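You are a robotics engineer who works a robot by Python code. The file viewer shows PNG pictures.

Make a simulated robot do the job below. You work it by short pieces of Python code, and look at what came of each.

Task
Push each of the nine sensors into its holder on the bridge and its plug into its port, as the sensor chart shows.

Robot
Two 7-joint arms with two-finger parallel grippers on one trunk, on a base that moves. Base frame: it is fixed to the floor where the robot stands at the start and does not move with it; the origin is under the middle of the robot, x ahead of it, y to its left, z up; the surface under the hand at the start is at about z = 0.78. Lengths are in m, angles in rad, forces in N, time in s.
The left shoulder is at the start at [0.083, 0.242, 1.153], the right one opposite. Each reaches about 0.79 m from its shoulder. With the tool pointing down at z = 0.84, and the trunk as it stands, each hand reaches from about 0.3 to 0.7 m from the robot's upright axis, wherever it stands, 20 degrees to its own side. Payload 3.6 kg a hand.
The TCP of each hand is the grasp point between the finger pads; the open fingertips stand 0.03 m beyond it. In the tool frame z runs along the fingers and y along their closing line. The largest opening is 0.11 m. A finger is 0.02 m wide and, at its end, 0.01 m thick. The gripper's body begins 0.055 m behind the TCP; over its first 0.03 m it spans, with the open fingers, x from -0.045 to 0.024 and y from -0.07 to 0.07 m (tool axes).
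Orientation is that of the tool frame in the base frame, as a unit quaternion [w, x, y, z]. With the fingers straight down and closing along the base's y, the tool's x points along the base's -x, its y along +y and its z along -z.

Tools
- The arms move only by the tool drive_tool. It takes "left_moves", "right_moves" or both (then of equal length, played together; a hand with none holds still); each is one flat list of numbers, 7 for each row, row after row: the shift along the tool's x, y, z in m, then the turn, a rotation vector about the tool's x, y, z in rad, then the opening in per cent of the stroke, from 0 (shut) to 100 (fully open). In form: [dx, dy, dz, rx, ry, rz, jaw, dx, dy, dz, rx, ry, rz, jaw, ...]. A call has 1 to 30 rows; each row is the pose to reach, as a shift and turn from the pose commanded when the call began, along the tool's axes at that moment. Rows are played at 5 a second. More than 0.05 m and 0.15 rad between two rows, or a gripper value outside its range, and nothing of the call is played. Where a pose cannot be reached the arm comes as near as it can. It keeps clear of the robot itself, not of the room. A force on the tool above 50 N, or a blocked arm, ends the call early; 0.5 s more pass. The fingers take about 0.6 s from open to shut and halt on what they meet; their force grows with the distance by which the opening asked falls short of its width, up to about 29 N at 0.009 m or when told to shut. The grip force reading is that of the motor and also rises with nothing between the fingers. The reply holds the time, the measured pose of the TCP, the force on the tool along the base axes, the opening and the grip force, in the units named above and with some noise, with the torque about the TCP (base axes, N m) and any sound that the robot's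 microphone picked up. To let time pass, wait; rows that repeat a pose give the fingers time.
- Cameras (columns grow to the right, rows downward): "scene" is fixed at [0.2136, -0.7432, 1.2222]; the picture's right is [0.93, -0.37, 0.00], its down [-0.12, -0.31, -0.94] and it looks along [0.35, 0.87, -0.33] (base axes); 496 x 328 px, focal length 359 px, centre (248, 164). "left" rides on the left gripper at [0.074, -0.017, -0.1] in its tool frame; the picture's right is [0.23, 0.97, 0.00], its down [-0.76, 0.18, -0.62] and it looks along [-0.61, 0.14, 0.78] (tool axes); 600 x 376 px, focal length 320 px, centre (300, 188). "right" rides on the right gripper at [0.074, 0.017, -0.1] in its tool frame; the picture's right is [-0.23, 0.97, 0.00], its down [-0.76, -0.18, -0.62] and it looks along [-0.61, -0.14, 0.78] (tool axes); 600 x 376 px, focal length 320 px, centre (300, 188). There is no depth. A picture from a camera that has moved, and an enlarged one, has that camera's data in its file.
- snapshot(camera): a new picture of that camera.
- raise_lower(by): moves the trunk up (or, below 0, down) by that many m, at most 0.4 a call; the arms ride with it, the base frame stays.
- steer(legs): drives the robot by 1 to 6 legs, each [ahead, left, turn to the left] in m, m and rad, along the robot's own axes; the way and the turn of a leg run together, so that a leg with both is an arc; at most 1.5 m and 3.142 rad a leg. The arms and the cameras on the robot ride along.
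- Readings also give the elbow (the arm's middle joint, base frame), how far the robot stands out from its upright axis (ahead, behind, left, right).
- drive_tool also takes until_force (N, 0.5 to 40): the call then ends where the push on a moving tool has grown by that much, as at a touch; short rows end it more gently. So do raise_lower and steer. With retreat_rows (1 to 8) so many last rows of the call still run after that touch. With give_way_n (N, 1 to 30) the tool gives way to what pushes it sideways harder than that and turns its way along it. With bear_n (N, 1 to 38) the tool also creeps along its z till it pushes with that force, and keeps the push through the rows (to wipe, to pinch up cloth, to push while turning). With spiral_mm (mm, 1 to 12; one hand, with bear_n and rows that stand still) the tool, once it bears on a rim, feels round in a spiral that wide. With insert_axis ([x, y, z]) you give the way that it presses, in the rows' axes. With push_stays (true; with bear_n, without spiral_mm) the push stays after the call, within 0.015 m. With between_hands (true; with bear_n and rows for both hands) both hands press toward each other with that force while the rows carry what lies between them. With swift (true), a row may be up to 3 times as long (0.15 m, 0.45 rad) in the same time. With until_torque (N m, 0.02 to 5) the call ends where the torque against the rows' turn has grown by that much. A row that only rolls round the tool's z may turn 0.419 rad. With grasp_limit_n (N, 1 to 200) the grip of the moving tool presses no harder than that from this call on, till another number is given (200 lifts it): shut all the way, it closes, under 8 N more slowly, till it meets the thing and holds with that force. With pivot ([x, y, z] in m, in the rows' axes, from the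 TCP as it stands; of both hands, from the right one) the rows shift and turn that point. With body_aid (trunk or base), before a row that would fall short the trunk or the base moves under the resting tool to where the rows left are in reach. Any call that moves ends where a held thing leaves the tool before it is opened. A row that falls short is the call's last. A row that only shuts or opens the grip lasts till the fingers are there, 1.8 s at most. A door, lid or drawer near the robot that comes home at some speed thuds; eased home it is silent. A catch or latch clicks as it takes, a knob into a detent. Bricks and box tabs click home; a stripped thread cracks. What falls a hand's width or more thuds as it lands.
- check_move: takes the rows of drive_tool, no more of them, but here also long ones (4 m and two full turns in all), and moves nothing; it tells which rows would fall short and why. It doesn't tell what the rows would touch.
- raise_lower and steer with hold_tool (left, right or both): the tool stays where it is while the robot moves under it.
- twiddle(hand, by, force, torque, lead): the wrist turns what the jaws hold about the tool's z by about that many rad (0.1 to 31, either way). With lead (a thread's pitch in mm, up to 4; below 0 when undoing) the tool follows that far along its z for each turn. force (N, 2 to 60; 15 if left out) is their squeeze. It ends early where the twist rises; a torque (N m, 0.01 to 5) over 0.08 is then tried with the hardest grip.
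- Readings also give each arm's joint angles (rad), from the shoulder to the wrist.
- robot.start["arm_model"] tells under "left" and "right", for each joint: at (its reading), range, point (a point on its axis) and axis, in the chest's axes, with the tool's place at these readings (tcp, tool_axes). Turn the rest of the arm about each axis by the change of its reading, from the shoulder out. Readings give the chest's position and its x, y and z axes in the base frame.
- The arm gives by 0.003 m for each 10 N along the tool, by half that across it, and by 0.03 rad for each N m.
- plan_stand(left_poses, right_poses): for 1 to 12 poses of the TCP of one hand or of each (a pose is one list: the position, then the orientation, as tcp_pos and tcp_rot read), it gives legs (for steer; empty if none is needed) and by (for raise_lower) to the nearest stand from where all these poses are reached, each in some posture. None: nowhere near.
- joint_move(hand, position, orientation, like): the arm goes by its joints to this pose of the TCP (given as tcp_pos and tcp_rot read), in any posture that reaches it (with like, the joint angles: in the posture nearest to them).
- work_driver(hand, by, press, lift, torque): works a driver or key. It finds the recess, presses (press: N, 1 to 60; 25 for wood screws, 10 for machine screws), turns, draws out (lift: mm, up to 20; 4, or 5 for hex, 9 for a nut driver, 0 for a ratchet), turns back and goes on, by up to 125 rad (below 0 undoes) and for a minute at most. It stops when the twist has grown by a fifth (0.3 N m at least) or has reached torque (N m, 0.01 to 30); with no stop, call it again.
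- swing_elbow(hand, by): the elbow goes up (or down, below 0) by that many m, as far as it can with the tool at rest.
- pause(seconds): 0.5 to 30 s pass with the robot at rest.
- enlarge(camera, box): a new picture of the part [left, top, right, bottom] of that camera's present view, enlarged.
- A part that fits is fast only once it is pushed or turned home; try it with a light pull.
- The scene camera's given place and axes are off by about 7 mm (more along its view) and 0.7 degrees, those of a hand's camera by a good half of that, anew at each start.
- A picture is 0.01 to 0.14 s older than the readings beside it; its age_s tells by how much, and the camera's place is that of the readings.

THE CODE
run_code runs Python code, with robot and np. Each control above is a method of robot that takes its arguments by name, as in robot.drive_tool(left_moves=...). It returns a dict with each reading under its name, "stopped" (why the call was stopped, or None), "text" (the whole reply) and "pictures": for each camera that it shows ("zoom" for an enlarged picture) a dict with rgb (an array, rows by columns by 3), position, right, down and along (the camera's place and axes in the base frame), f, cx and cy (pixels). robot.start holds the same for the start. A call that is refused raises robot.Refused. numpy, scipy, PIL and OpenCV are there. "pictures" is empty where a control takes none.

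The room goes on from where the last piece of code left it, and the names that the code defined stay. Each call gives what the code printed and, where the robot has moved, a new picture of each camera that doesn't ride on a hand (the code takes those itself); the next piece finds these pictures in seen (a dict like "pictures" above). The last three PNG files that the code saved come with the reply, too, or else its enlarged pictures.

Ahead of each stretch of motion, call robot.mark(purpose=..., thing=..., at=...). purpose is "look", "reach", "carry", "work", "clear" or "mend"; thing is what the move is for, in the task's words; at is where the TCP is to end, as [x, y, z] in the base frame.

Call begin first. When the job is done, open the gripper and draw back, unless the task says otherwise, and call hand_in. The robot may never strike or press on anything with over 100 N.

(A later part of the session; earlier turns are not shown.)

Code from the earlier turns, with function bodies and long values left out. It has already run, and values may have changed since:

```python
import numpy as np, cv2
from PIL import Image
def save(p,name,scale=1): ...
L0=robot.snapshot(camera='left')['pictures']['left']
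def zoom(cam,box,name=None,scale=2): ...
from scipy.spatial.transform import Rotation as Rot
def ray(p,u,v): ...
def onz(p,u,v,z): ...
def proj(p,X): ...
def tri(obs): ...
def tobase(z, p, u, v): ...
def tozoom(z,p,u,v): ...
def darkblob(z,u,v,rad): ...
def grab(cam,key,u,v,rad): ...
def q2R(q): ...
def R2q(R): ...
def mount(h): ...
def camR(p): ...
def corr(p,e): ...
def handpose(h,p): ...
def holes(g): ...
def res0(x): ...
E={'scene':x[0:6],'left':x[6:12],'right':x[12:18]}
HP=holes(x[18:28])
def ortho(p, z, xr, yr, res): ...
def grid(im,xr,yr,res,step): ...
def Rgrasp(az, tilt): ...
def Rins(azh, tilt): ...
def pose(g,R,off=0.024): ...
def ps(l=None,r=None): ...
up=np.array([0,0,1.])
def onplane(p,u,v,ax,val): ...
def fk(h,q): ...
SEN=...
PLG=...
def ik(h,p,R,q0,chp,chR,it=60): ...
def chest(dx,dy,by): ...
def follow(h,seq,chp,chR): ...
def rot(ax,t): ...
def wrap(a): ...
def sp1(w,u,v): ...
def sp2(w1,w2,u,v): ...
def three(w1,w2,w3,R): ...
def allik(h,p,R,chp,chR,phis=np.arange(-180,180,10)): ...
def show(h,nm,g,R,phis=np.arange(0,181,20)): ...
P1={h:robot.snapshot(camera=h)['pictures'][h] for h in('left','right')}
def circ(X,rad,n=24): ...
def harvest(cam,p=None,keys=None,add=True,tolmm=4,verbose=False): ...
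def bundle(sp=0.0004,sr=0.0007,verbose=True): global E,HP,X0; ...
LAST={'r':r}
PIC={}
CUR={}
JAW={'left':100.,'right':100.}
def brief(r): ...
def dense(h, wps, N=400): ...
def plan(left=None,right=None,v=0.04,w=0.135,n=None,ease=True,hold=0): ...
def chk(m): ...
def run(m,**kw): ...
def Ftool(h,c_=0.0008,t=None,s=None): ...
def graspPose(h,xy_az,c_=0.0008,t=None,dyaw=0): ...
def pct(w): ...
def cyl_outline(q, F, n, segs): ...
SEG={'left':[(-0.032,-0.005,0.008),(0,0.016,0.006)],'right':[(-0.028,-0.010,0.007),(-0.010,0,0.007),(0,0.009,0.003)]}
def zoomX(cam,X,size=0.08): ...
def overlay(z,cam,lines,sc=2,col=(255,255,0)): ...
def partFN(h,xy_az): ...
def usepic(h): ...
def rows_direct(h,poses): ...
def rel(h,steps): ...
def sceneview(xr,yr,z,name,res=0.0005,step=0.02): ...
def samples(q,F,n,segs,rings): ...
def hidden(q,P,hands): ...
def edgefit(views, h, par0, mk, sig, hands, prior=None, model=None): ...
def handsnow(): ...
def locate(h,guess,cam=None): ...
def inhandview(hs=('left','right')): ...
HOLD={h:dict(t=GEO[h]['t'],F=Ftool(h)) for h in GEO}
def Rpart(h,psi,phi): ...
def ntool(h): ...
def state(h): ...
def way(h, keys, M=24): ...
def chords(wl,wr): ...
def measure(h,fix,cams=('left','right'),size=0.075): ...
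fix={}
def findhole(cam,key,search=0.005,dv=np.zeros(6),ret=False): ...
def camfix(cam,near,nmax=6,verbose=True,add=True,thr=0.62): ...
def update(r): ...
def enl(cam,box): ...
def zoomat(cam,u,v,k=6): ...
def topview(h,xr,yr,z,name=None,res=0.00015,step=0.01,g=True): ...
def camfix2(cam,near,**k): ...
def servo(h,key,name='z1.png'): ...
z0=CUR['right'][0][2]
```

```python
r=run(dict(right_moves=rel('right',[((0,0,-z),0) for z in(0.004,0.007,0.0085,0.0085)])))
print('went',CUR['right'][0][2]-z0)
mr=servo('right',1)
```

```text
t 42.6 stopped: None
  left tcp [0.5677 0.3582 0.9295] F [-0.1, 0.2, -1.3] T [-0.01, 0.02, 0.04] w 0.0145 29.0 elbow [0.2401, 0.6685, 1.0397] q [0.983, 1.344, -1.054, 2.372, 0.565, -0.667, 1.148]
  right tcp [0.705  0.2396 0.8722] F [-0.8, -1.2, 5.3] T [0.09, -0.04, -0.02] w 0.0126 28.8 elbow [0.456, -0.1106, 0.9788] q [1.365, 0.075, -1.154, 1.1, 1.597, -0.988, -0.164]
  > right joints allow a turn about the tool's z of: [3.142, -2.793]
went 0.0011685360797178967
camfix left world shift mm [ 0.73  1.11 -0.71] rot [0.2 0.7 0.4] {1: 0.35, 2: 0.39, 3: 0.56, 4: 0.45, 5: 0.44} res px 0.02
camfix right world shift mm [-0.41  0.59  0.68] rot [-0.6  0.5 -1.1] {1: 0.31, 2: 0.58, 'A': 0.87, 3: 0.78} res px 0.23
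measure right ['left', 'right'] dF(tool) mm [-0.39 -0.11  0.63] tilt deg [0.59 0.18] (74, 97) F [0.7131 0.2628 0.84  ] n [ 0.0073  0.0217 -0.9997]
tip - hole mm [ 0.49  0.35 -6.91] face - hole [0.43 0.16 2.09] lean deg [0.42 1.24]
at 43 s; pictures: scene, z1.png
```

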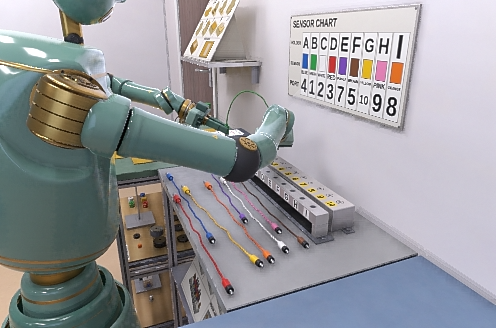

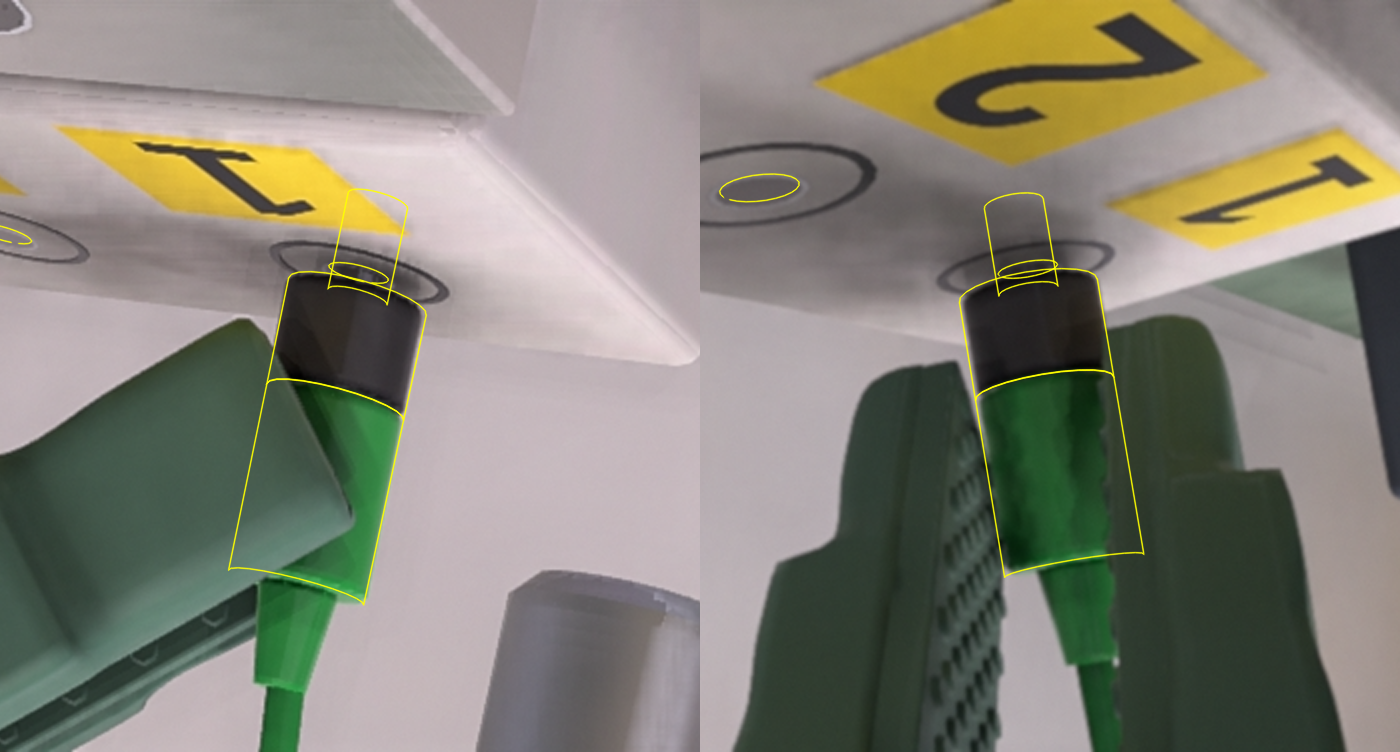

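```python
r=run(dict(right_moves=rel('right',[((0,0,-z),0) for z in(0.002,0.004,0.0055,0.007,0.008,0.009)])),until_force=12)
print('went',CUR['right'][0][2]-z0)
mr=servo('right',1)
```

```text
t 44.4 stopped: stopped in row 6 (right hand): the force on the tool changed by as much as was asked; the commanded pose now lies on the row's line, as far along as the tool got
  left tcp [0.5682 0.359  0.9305] F [0.4, -0.3, 0.1] T [0.0, -0.02, 0.01] w 0.0145 28.6 elbow [0.2414, 0.6697, 1.0407] q [0.984, 1.347, -1.052, 2.374, 0.567, -0.665, 1.147]
  right tcp [0.7041 0.239  0.8705] F [-2.9, -1.8, 1.2] T [-0.03, 0.0, 0.05] w 0.0126 28.8 elbow [0.4553, -0.111, 0.9739] q [1.358, 0.075, -1.15, 1.101, 1.592, -0.983, -0.169]
  > right joints allow a turn about the tool's z of: [3.142, -2.793]
  > stopped in row 6 (right hand): the force on the tool changed by as much as was asked; the commanded pose now lies on the row's line, as far along as the tool got
went -0.0005997531693402447
camfix left world shift mm [ 0.54  0.95 -0.99] rot [0.4 0.6 0.4] {1: 0.3, 2: 0.36, 3: 0.56, 4: 0.46, 5: 0.46} res px 0.02
camfix right world shift mm [-0.89  1.19  0.38] rot [-4.3 -8.4 -4.9] {2: 0.48, 'A': 0.79, 3: 0.7, 'B': 0.95} res px 1.33
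measure right ['left', 'right'] dF(tool) mm [-0.25  0.11  0.66] tilt deg [-1.18 -0.65] (72, 99) F [0.713  0.2623 0.8382] n [ 0.0176 -0.0082 -0.9998]
tip - hole mm [ 0.43 -0.37 -8.67] face - hole [ 0.27 -0.29  0.33] lean deg [ 1.01 -0.47]
at 44 s; pictures: scene, z1.png
```

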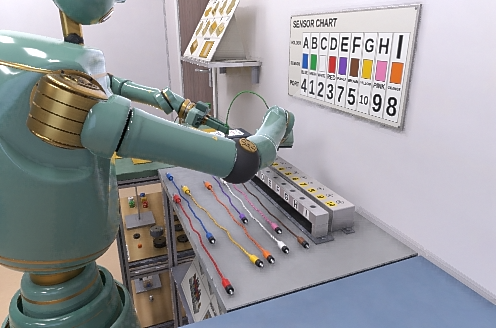

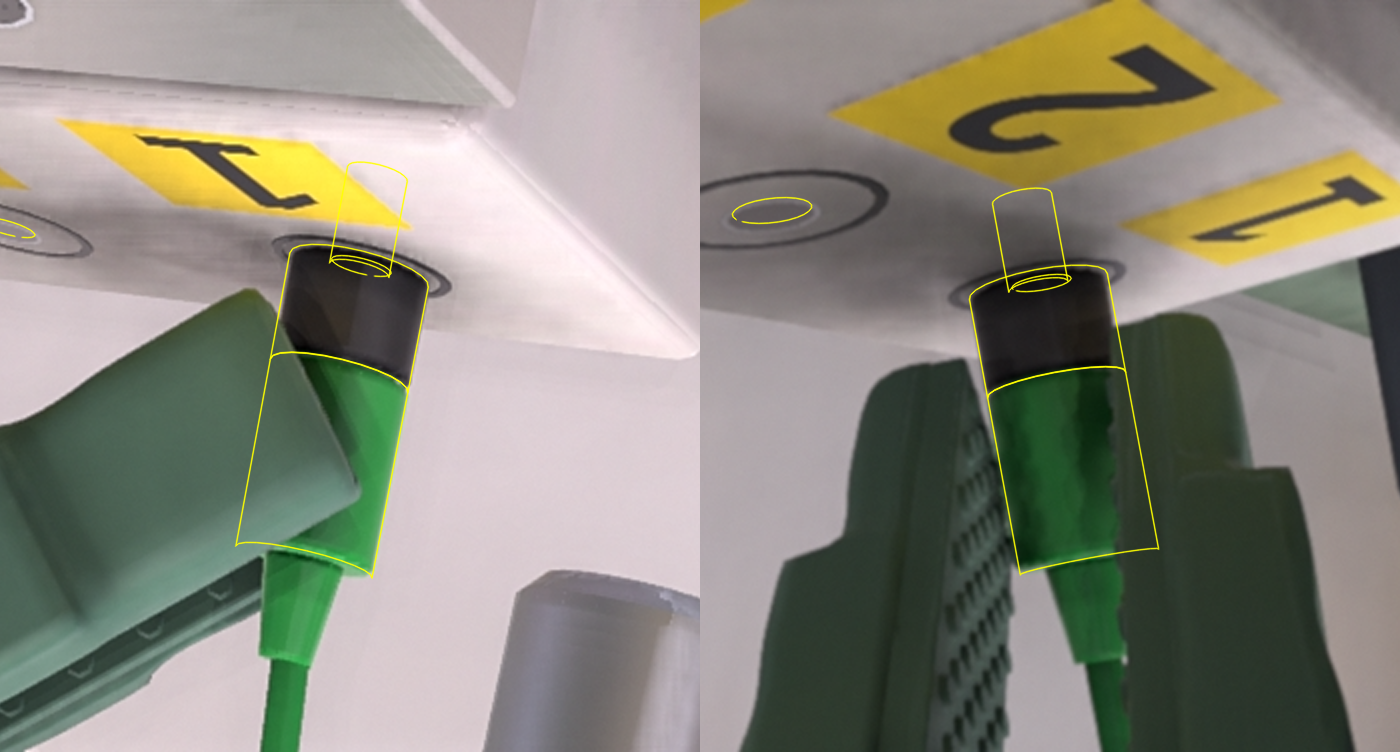

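```python
def prefix(m,h,jaw,n=1):
    out={}
    for k,v in m.items():
        hh=k.split('_')[0]; out[k]=[0.,0,0,0,0,0,float(jaw if hh==h else JAW0[hh])]*n+v
    return out
def measure(h,fix,cams=('left','right'),size=0.075):
    o='left' if h=='right' else 'right'
    q0=corr(PIC[h],E[h]); q1=corr(PIC[h],E[h]+fix[h]); t,Rt=handpose(h,PIC[h]); dR=camR(q1)@camR(q0).T
    t=q1['position']+dR@(t-q0['position']); Rt=dR@Rt
    F0=HOLD[h]['F']; t0=HOLD[h]['t']
    def mk(p_): return t+Rt@(F0+p_[:3]), Rt@np.array([np.cos(t0+p_[3])*np.cos(p_[4]),np.sin(p_[4]),np.sin(t0+p_[3])*np.cos(p_[4])])
    F,n=mk(np.zeros(5)); views=[]; cs=[]
    for cm in cams:
        q=corr(PIC[cm],E[cm]); uv=proj(q,F)
        if not(0<uv[0]<600 and 0<uv[1]<376) or (F-q['position'])@q['along']<0: continue
        z=zoomX(cm,F-n*0.008,size); views.append((z,corr(z,E[cm]+fix[cm]))); cs.append(cm)
    hands=[(t,Rt,LAST['r'][h+'_width']),(*handpose(o,PIC[o]),LAST['r'][o+'_width'])]
    par,sc=edgefit(views,h,np.zeros(5),mk,(1.2,0.7,0.4,0.25,0.2),hands,prior=np.array([0.002,0.001,0.002,0.05,0.003]))
    F,n=mk(par); ims=[overlay(z,cm,cyl_outline(q,F,n,SEG[h])+[proj(q,circ(X,0.003 if not isinstance(k,str) else 0.0064)) for k,X in HP.items() if np.linalg.norm(X-F)<0.06])[:,250:950] for (z,q),cm in zip(views,cs)]
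    print('measure',h,cs,'dF(tool) mm',(par[:3]*1000).round(2),'tilt deg',np.degrees(par[3:]).round(2),sc,'F',F,'n',n)
    return dict(F=F,n=n,par=par,hand=(t,Rt),im=np.hstack(ims))
JAW0=dict(JAW); JAW['right']=pct(0.024)
Fr,pr_,_=state('right'); Fl,pl_,_=state('left'); zr=CUR['right'][1][:,2]
hov=HP['B']+[0,0,0.0215]
wr=way('right',[(0.25,Fr-zr*0.03,pr_,90,pct(0.024)),(1,[0.665,0.075,0.895],-100,90,pct(0.02))])
wl=way('left',[(0.25,Fl+[0.002,-0.003,0],pl_,90,0),(0.8,hov+[-0.003,0.012,0.014],160,90,0),(1,hov,162,90,0)])
m=prefix(plan(left=wl,right=wr,v=0.035),'right',pct(0.024),2); JAW=dict(JAW0); t=chk(m)
if 'every row' in t:
    robot.mark(purpose='carry',thing='green sensor to holder B',at=[float(x) for x in wl[-1][1]])
    r=run(m); ml=servo('left','B'); save(PIC['left'],'left.png',2); save(PIC['right'],'right.png',2)
```

```text
10 rows; every row is in reach
t 47.7 stopped: None
  left tcp [0.6137 0.2251 0.8923] F [0.0, -0.1, -0.1] T [0.0, 0.01, -0.02] w 0.0145 29.1 elbow [0.3492, 0.5466, 0.9149] q [0.963, 0.668, -1.101, 2.199, 0.429, -1.396, 1.447]
  right tcp [0.6607 0.0548 0.9322] F [0.6, 0.3, 0.2] T [0.03, 0.01, -0.01] w 0.0209 0.0 elbow [0.4158, -0.2684, 0.9944] q [1.347, 0.595, -1.012, 1.536, 2.054, -1.328, -0.288]
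  > left joints allow a turn about the tool's z of: [5.76, -2.618]
  > right joints allow a turn about the tool's z of: [3.84, -2.793]
camfix left world shift mm [-0.4   0.54 -1.5 ] rot [-3.2  1.6  0.5] {'B': 0.88, 'A': 0.7, 'C': 0.95, 2: 0.44, 3: 0.55, 1: 0.44, 'D': 0.91, 4: 0.53} res px 0.23
camfix right world shift mm [ 0.41  0.13 -0.29] rot [-0.5  1.3 -1.4] {'B': 0.87, 'C': 0.94, 2: 0.83, 3: 0.85, 1: 0.31, 'D': 0.97, 4: 0.87} res px 0.1
measure left ['left', 'right'] dF(tool) mm [-0.93  0.27  0.43] tilt deg [-0.82 -0.05] (97, 117) F [0.6369 0.2186 0.862 ] n [-0.0148  0.0053 -0.9999]
tip - hole mm [1.02 1.1  4.06] face - hole [ 1.26  1.01 20.06] lean deg [-0.85  0.31]
at 48 s; pictures: scene, z1.png, left.png, right.png
```

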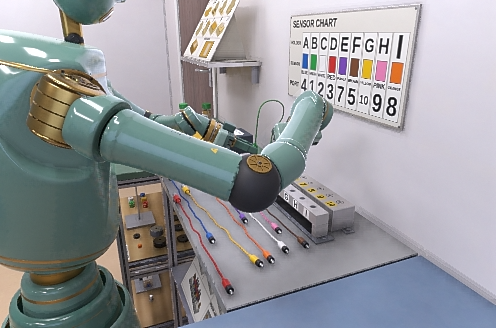

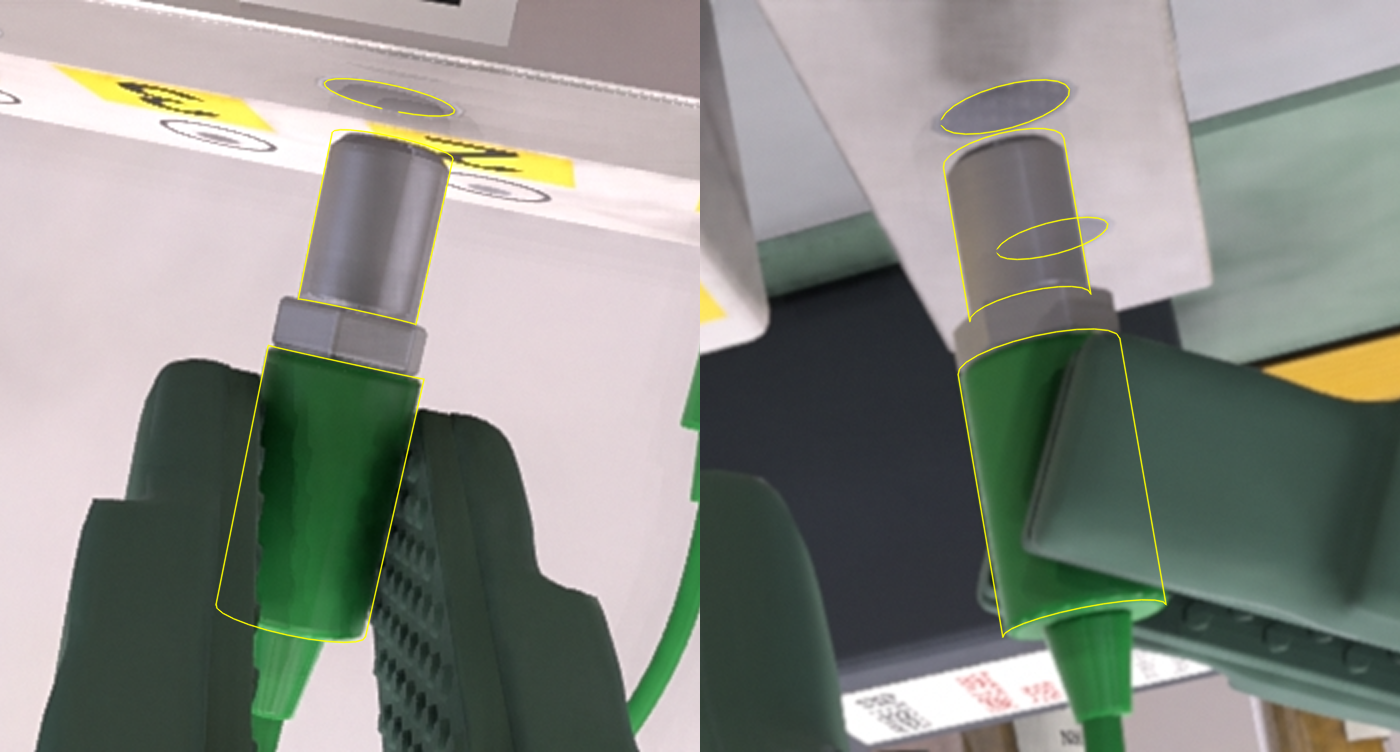

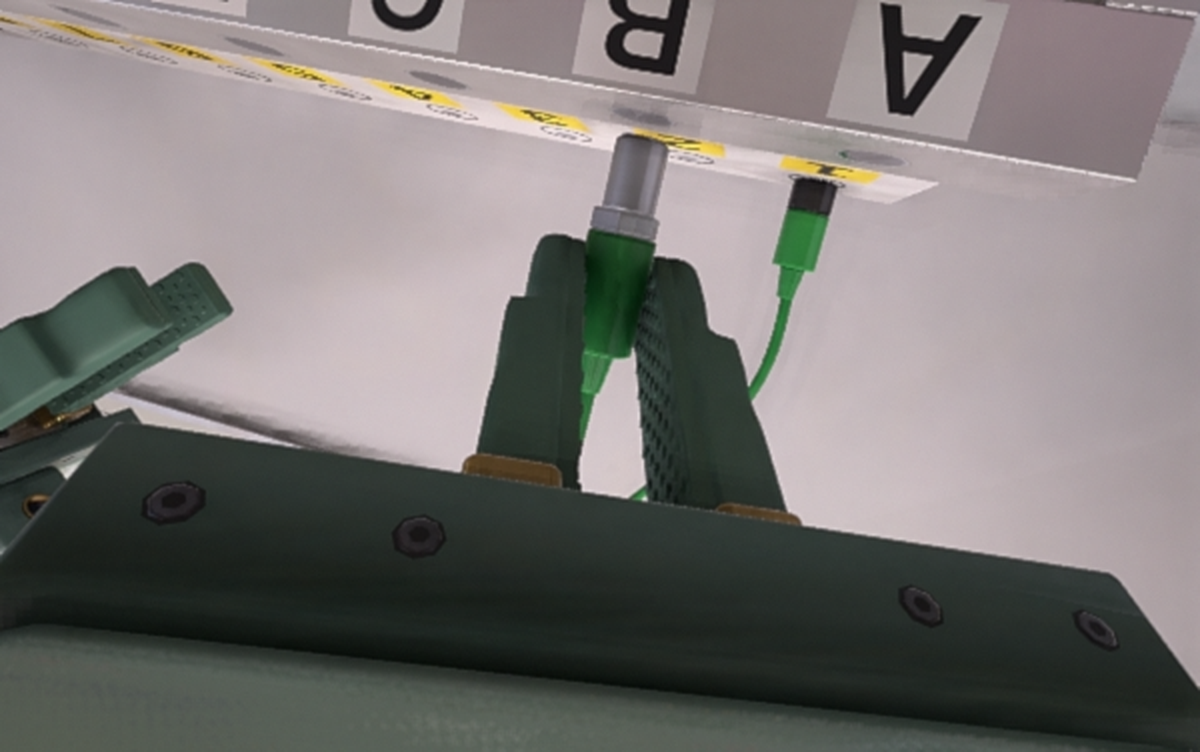

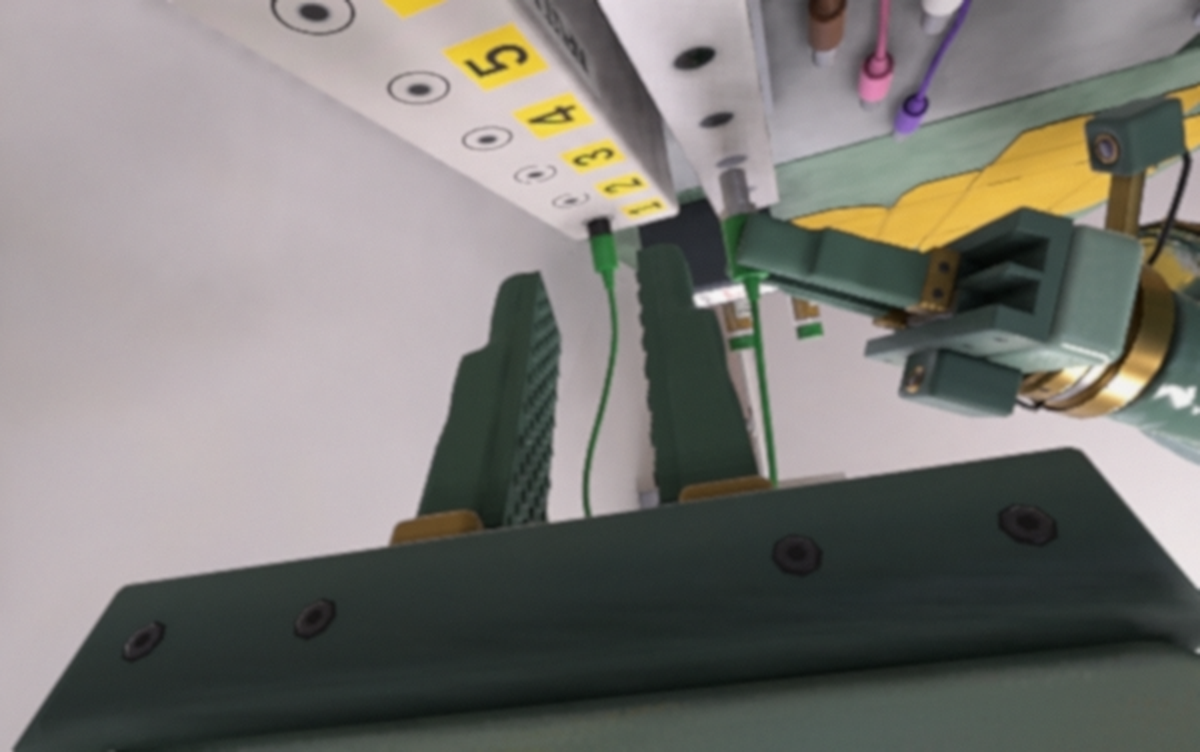

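```python
def insert(h,key,m_,force=16,over=0.010,tiltgain=0.7):
    p,R=CUR[h]; t,Rt=m_['hand']; L=0.009 if h=='right' else 0.016
    tip=m_['F']+m_['n']*L; rt=tip-t; d0=HP[key]-tip
    rv=np.cross(m_['n'],[0,0,-1.])*tiltgain; dR=cv2.Rodrigues(rv)[0]
    base_=p+rt-dR@rt+np.array([d0[0],d0[1],0]); gap=-d0[2]; seat=gap+L
    zs=[max(gap-0.003,0.0005),gap-0.0005]; zs+=list(np.arange(gap+0.002,seat,0.003))+list(np.arange(seat+0.001,seat+over+1e-6,0.0018))
    robot.mark(purpose='work',thing=THING+(' plug into port %s'%key if h=='right' else ' sensor into holder %s'%key),at=[float(x) for x in base_-up*seat])
    r=run({h+'_moves':rows_direct(h,[(base_-up*z,dR@R,0) for z in zs])},until_force=force)
    print('went %.1f of %.1f mm'%((p[2]-CUR[h][0][2])*1000,seat*1000)); return r
THING='green'
r=insert('left','B',ml); ml=servo('left','B')
```

```text
t 51.0 stopped: stopped in row 13 (left hand): the force on the tool changed by as much as was asked; the commanded pose now lies on the row's line, as far along as the tool got
  left tcp [0.6118 0.2255 0.8723] F [-1.2, 0.8, 1.0] T [-0.08, 0.01, -0.05] w 0.0145 28.7 elbow [0.3406, 0.5432, 0.9057] q [0.92, 0.67, -1.131, 2.169, 0.312, -1.325, 1.464]
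  right tcp [0.6604 0.0549 0.9327] F [-0.4, 0.7, 0.1] T [-0.01, 0.0, -0.02] w 0.0209 0.1 elbow [0.4158, -0.2684, 0.9944] q [1.349, 0.597, -1.012, 1.538, 2.054, -1.328, -0.284]
  > left joints allow a turn about the tool's z of: [5.76, -2.618]
  > heard: snap
  > stopped in row 13 (left hand): the force on the tool changed by as much as was asked; the commanded pose now lies on the row's line, as far along as the tool got
went 20.0 of 20.1 mm
camfix left none {2: 0.39, 3: 0.35, 1: 0.43, 5: 0.35}
camfix right world shift mm [ 0.52 -0.54 -0.19] rot [-1.3  1.4  0.8] {'B': 0.67, 'C': 0.92, 2: 0.83, 3: 0.86, 1: 0.31, 'D': 0.98, 4: 0.87} res px 1.65
measure left ['left', 'right'] dF(tool) mm [-1.09 -1.18  0.41] tilt deg [0.12 2.5 ] (68, 102) F [0.6355 0.2165 0.8438] n [ 0.0333  0.0349 -0.9988]
tip - hole mm [  0.43  -0.5  -14.11] face - hole [-0.1  -1.06  1.87] lean deg [1.91 2.  ]
at 51 s; pictures: scene, z1.png
```

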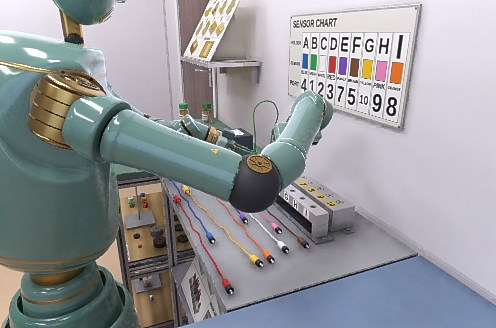

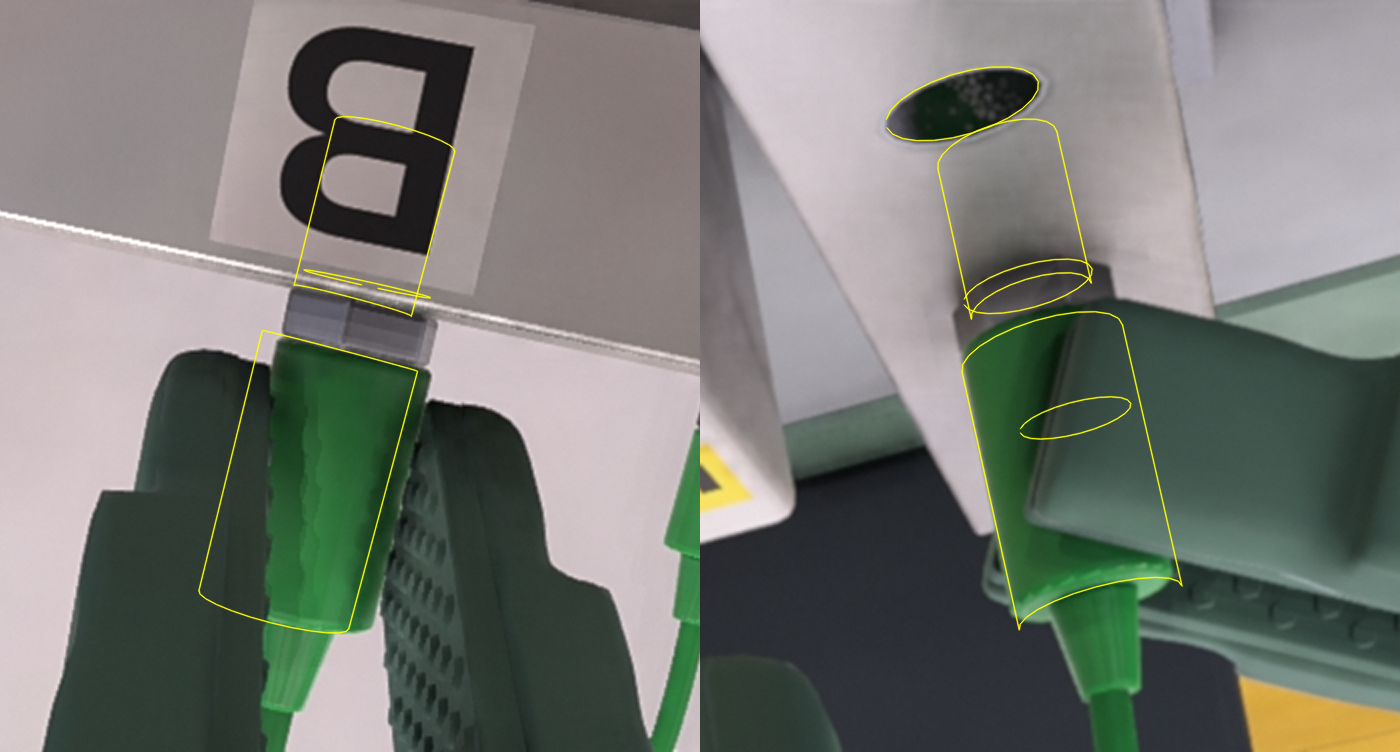

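```python
def seatview(key,name='z1.png',cams=('left','right'),size=0.05):
    ims=[]
    for cm in cams:
        X=HP[key]+[0,0,0.008]; q=corr(PIC[cm],E[cm]); uv=proj(q,X)
        if 0<uv[0]<600 and 0<uv[1]<376 and (X-q['position'])@q['along']>0:
            ims.append(cv2.resize(np.ascontiguousarray(zoomX(cm,X,size)['rgb'][::-1,::-1]),None,fx=1.5,fy=1.5,interpolation=cv2.INTER_CUBIC)[:,150:750])
    if ims: Image.fromarray(np.hstack(ims)).save(name)
def pull(h,dz=0.002):
    r=run({h+'_moves':rel(h,[((0,0,dz),0)]*3)}); return r
seatview('B','z1.png'); r=pull('left',0.0018); seatview('B','z2.png')
```

```text
t 51.7 stopped: None
  left tcp [0.6115 0.225  0.8724] F [-0.9, -0.2, -1.2] T [-0.01, 0.06, 0.0] w 0.0145 29.2 elbow [0.3428, 0.5443, 0.9059] q [0.925, 0.668, -1.129, 2.169, 0.333, -1.335, 1.459]
  right tcp [0.6607 0.0548 0.9323] F [0.5, -0.2, 0.4] T [0.01, -0.02, -0.02] w 0.0209 0.2 elbow [0.4158, -0.2684, 0.9944] q [1.349, 0.597, -1.012, 1.538, 2.054, -1.328, -0.284]
  > left joints allow a turn about the tool's z of: [5.76, -2.618]
at 52 s; pictures: scene, z1.png, z2.png
```

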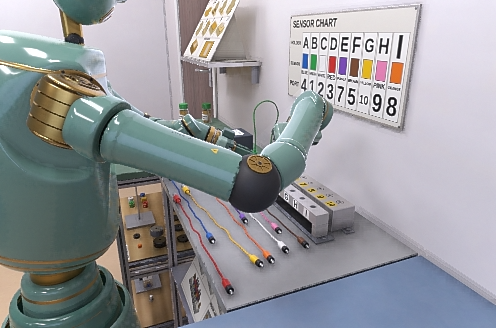

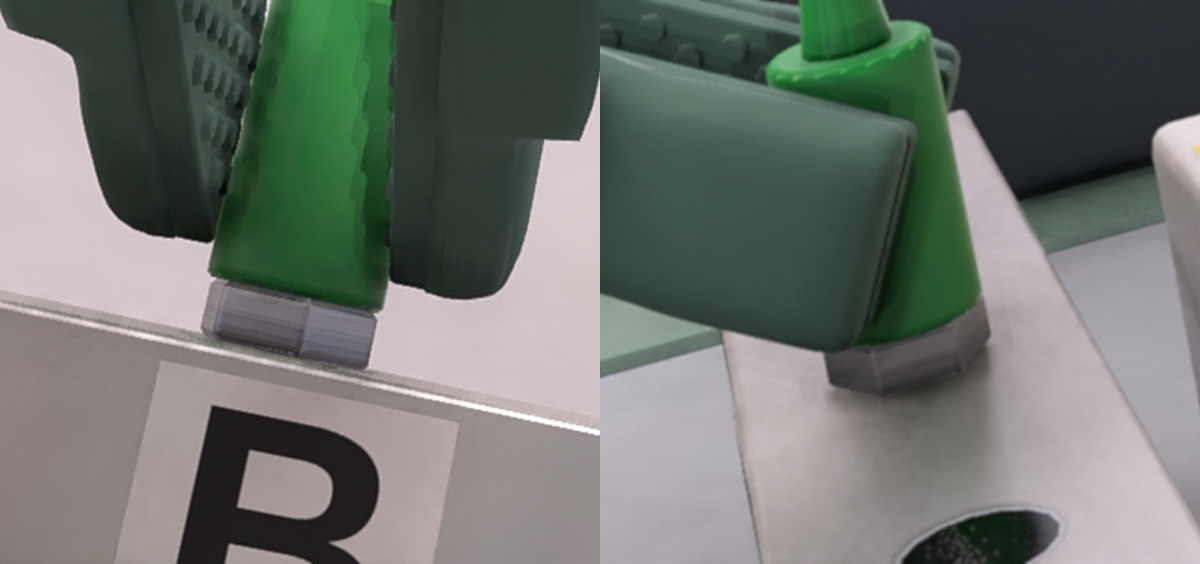

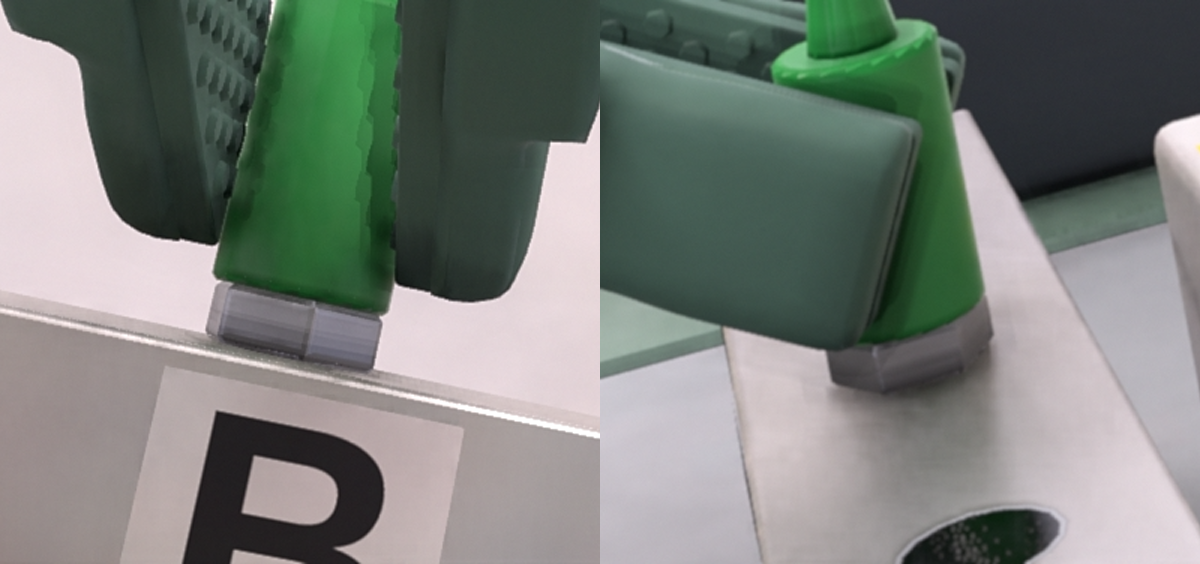

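```python
xr,yr=(0.47,0.61),(-0.05,0.30)
o1=grid(ortho(corr(L0,E['left']),0.782,xr,yr,0.0003),xr,yr,0.0003,0.01)
o2=grid(ortho(corr(P1['right'],E['right']),0.782,xr,yr,0.0003),xr,yr,0.0003,0.01)
Image.fromarray(np.vstack([o1,o2])).save('z1.png')
```

```text
at 52 s; pictures: z1.png
```

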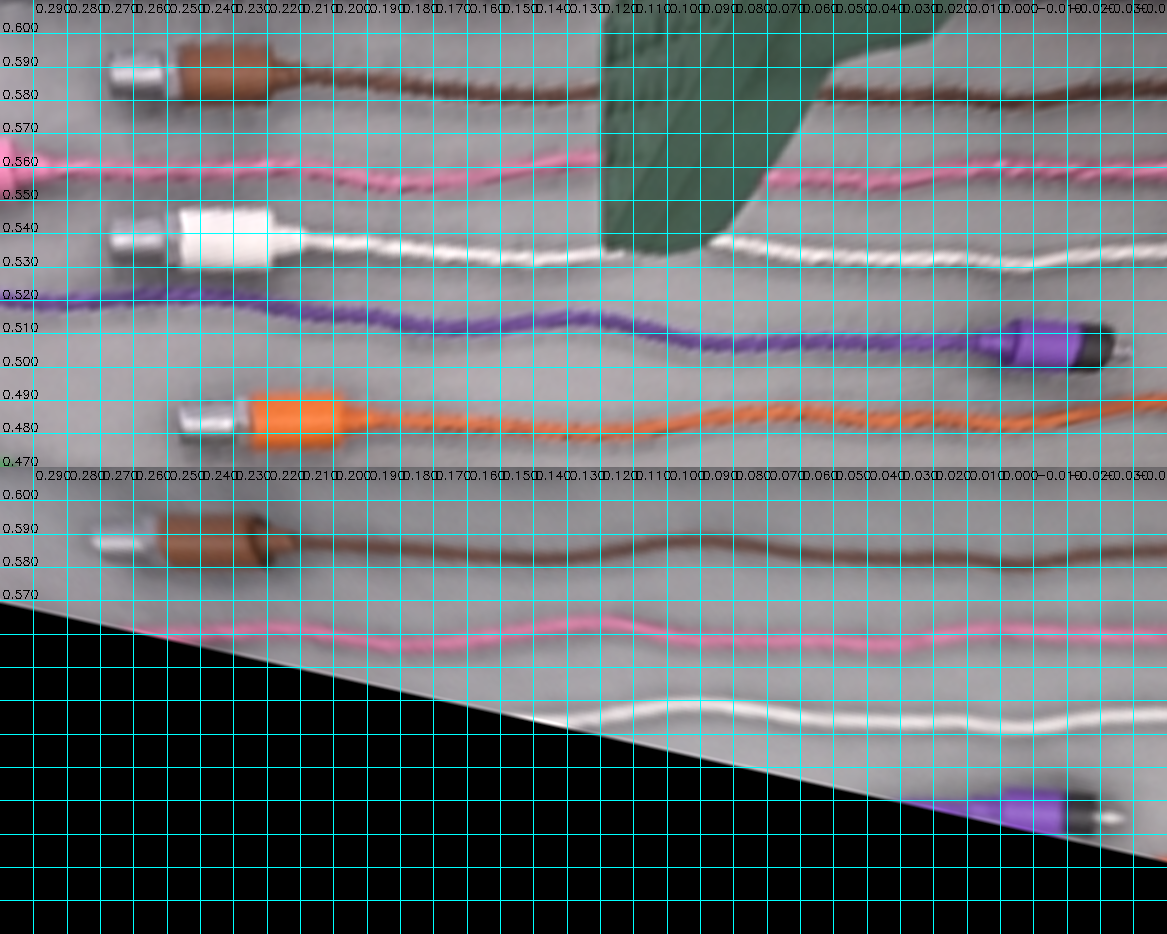

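```python
HBOX=lambda h,w:[((-0.032,-0.055,-0.102),(0.024,0.055,-0.055)),((-0.047,-0.015,-0.102),(-0.03,0.015,-0.055)),
   ((0.06,(-0.031 if h=='left' else 0.003),-0.128),(0.096,(-0.003 if h=='left' else 0.031),-0.094)),((0.02,-0.02,-0.125),(0.07,0.02,-0.105)),((-0.04,-0.04,-0.14),(0.04,0.04,-0.1)),((-0.055,-0.055,-0.24),(0.055,0.055,-0.14)),
   ((-0.01,w/2,-0.055),(0.01,w/2+0.015,0.0)),((-0.01,-w/2-0.015,-0.055),(0.01,-w/2,0.0)),((-0.01,w/2,0),(0.01,w/2+0.0105,0.03)),((-0.01,-w/2-0.0105,0),(0.01,-w/2,0.03))]
BN=['body','top','cam','arm','ring','wrist','f1','f2','t1','t2']
def boxpts(lo,hi,n=5):
    g=np.stack(np.meshgrid(*[np.linspace(a_,b_,n) for a_,b_ in zip(lo,hi)]),-1).reshape(-1,3); return g
def dbox(P,lo,hi):
    d_=np.maximum(np.array(lo)-P,P-np.array(hi)); return np.linalg.norm(np.maximum(d_,0),axis=1)+np.minimum(d_.max(1),0)
STAT={'bridge':((0.619,-0.159,0.7),(0.653,0.306,0.842)),'module':((0.672,-0.146,0.7),(0.734,0.293,0.838)),'wall':((0.785,-2,0),(1,2,2)),'table':((0.366,-1,0.7),(0.8,1.2,0.779))}
LOOPS={}; POSTS={}
def arch(H,Pn):
    A=HP[H]+[0,0,0.042]; B=HP[Pn]+[0,0,0.038]; ch=np.linalg.norm(A-B); u=np.linspace(0,1,40)[:,None]
    for k in np.linspace(0.1,0.3,41):
        C=(1-u)**3*A+3*(1-u)**2*u*(A+up*k)+3*(1-u)*u*u*(B+up*k)+u**3*B
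        if np.linalg.norm(np.diff(C,axis=0),axis=1).sum()>0.35: break
    return C
def clear(h,m,skip=()):
    p0,R0_=CUR[h]; rows=np.array(m[h+'_moves']).reshape(-1,7); best={}
    for i,rw in enumerate(rows):
        p=p0+R0_@rw[:3]; R=R0_@Rot.from_rotvec(rw[3:6]).as_matrix()
        for bn,(lo,hi) in zip(BN,HBOX(h,max(rw[6]*0.0011,0.013))):
            P=p+boxpts(lo,hi)@R.T; ds={k:dbox(P,*v).min() for k,v in STAT.items()}
            for k,C in LOOPS.items(): ds['loop '+k]=dbox((C-p)@R,lo,hi).min()-0.002
            for k,C in POSTS.items(): ds['post %s'%k]=dbox((C-p)@R,lo,hi).min()-0.008
            for k,d_ in ds.items():
                if k not in skip and d_<best.get(k,(9,))[0]: best[k]=(d_,bn,i+1)
    print(' clear',h,{k:(int(v[0]*1000),v[1],v[2]) for k,v in best.items() if v[0]<0.04})
def done(name,H,Pn):
    LOOPS[name]=arch(H,Pn)
    for k in(H,Pn): POSTS[k]=HP[k]+np.outer(np.linspace(0,0.035,8),up)
done('green','B',1)
for T in(SEN,PLG):
    for k in T: T[k]=(T[k][0]-0.0015,T[k][1],T[k][2])
def hoverF(h,xy_az,dz=0.04): return partFN(h,xy_az)[0]+up*dz
def toNext(name,jl=0.024,jr=0.022,gl=None,gr=None,dzl=0.04,dzr=0.04,go=True,rmid=None):
    global JAW0,JAW
    gl=gl or SEN[name]; gr=gr or PLG[name]
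    JAW0=dict(JAW); JAW['left']=pct(0.026)
    Fl,pl_,_=state('left'); Fr,pr_,phr=state('right'); zl=CUR['left'][1][:,2]; A=hoverF('left',gl,dzl); B=hoverF('right',gr,dzr)
    F1=Fl-zl*0.04; Fm=F1*0.35+A*0.65; Fm[2]=0.872; Fm[0]=min(Fm[0],0.56)
    Gm=Fr*0.35+B*0.65; Gm[2]=0.885; Gm[0]=min(Gm[0],0.56)
    if rmid is not None: Gm=np.array(rmid)
    wl=way('left',[(0.2,F1,pl_,90,pct(0.026)),(0.62,Fm,(pl_+gl[2])/2-4,42,pct(jl)),(1,A,gl[2],0,pct(jl))])
    wr=way('right',[(0.2,Fr*0.85+Gm*0.15+up*0.005,pr_,phr-5,JAW['right']),(0.62,Gm,(pr_+gr[2])/2,42,pct(jr)),(1,B,gr[2],0,pct(jr))])
    m=prefix(plan(left=wl,right=wr),'left',pct(0.026),2); JAW=dict(JAW0); t=chk(m); clear('left',m); clear('right',m)
    print('wrist gap',min(np.linalg.norm((a_[1]-a_[2][:,2]*0.19)-(b_[1]-b_[2][:,2]*0.19)) for a_,b_ in zip(wl,wr)))
    if go and 'every row' in t:
        robot.mark(purpose='reach',thing=name+' sensor and its plug',at=[float(x) for x in wl[-1][1]]); return run(m)
toNext('white',go=False)
```

```text
20 rows; every row is in reach
 clear left {'bridge': (8, 't2', 1), 'module': (33, 't1', 1), 'loop green': (14, 't1', 1), 'post B': (4, 't1', 1)}
 clear right {}
wrist gap 0.16759979694801425
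at 52 s; pictures: scene
```

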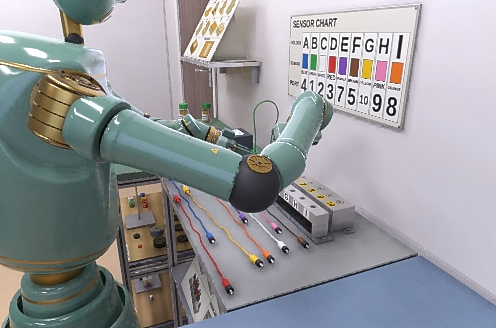

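```python
r=toNext('white')
gl,i1=locate('left',SEN['white']); gr,i2=locate('right',PLG['white'])
Image.fromarray(np.hstack([i1,i2])).save('z1.png')
save(PIC['left'],'left.png',2)
zoom('scene',[155,80,375,300],'z3.png',2.5);
```

```text
20 rows; every row is in reach
 clear left {'bridge': (8, 't2', 1), 'module': (33, 't1', 1), 'loop green': (14, 't1', 1), 'post B': (4, 't1', 1)}
 clear right {}
wrist gap 0.16759979694801425
t 56.3 stopped: None
  left tcp [0.5371 0.2186 0.8521] F [-0.6, -0.9, -0.3] T [0.04, -0.01, -0.01] w 0.0248 0.0 elbow [0.4735, 0.4175, 1.0797] q [1.747, 0.239, -1.745, 1.693, 2.274, -2.302, 0.712]
  right tcp [ 0.5367 -0.1466  0.8504] F [0.4, 0.5, -1.0] T [-0.01, -0.02, -0.01] w 0.0209 0.0 elbow [0.4323, -0.2768, 1.0956] q [1.841, 0.635, -1.963, 1.922, 2.201, -2.423, 0.648]
  > left joints allow a turn about the tool's z of: [4.014, -2.967]
  > right joints allow a turn about the tool's z of: [2.618, -3.84]
locate left [ 0.5366  0.2309 90.2371] (73, 77)
locate right [  0.5356  -0.1653 -90.6598] (46, 55)
at 56 s; pictures: scene, z1.png, left.png, z3.png
```

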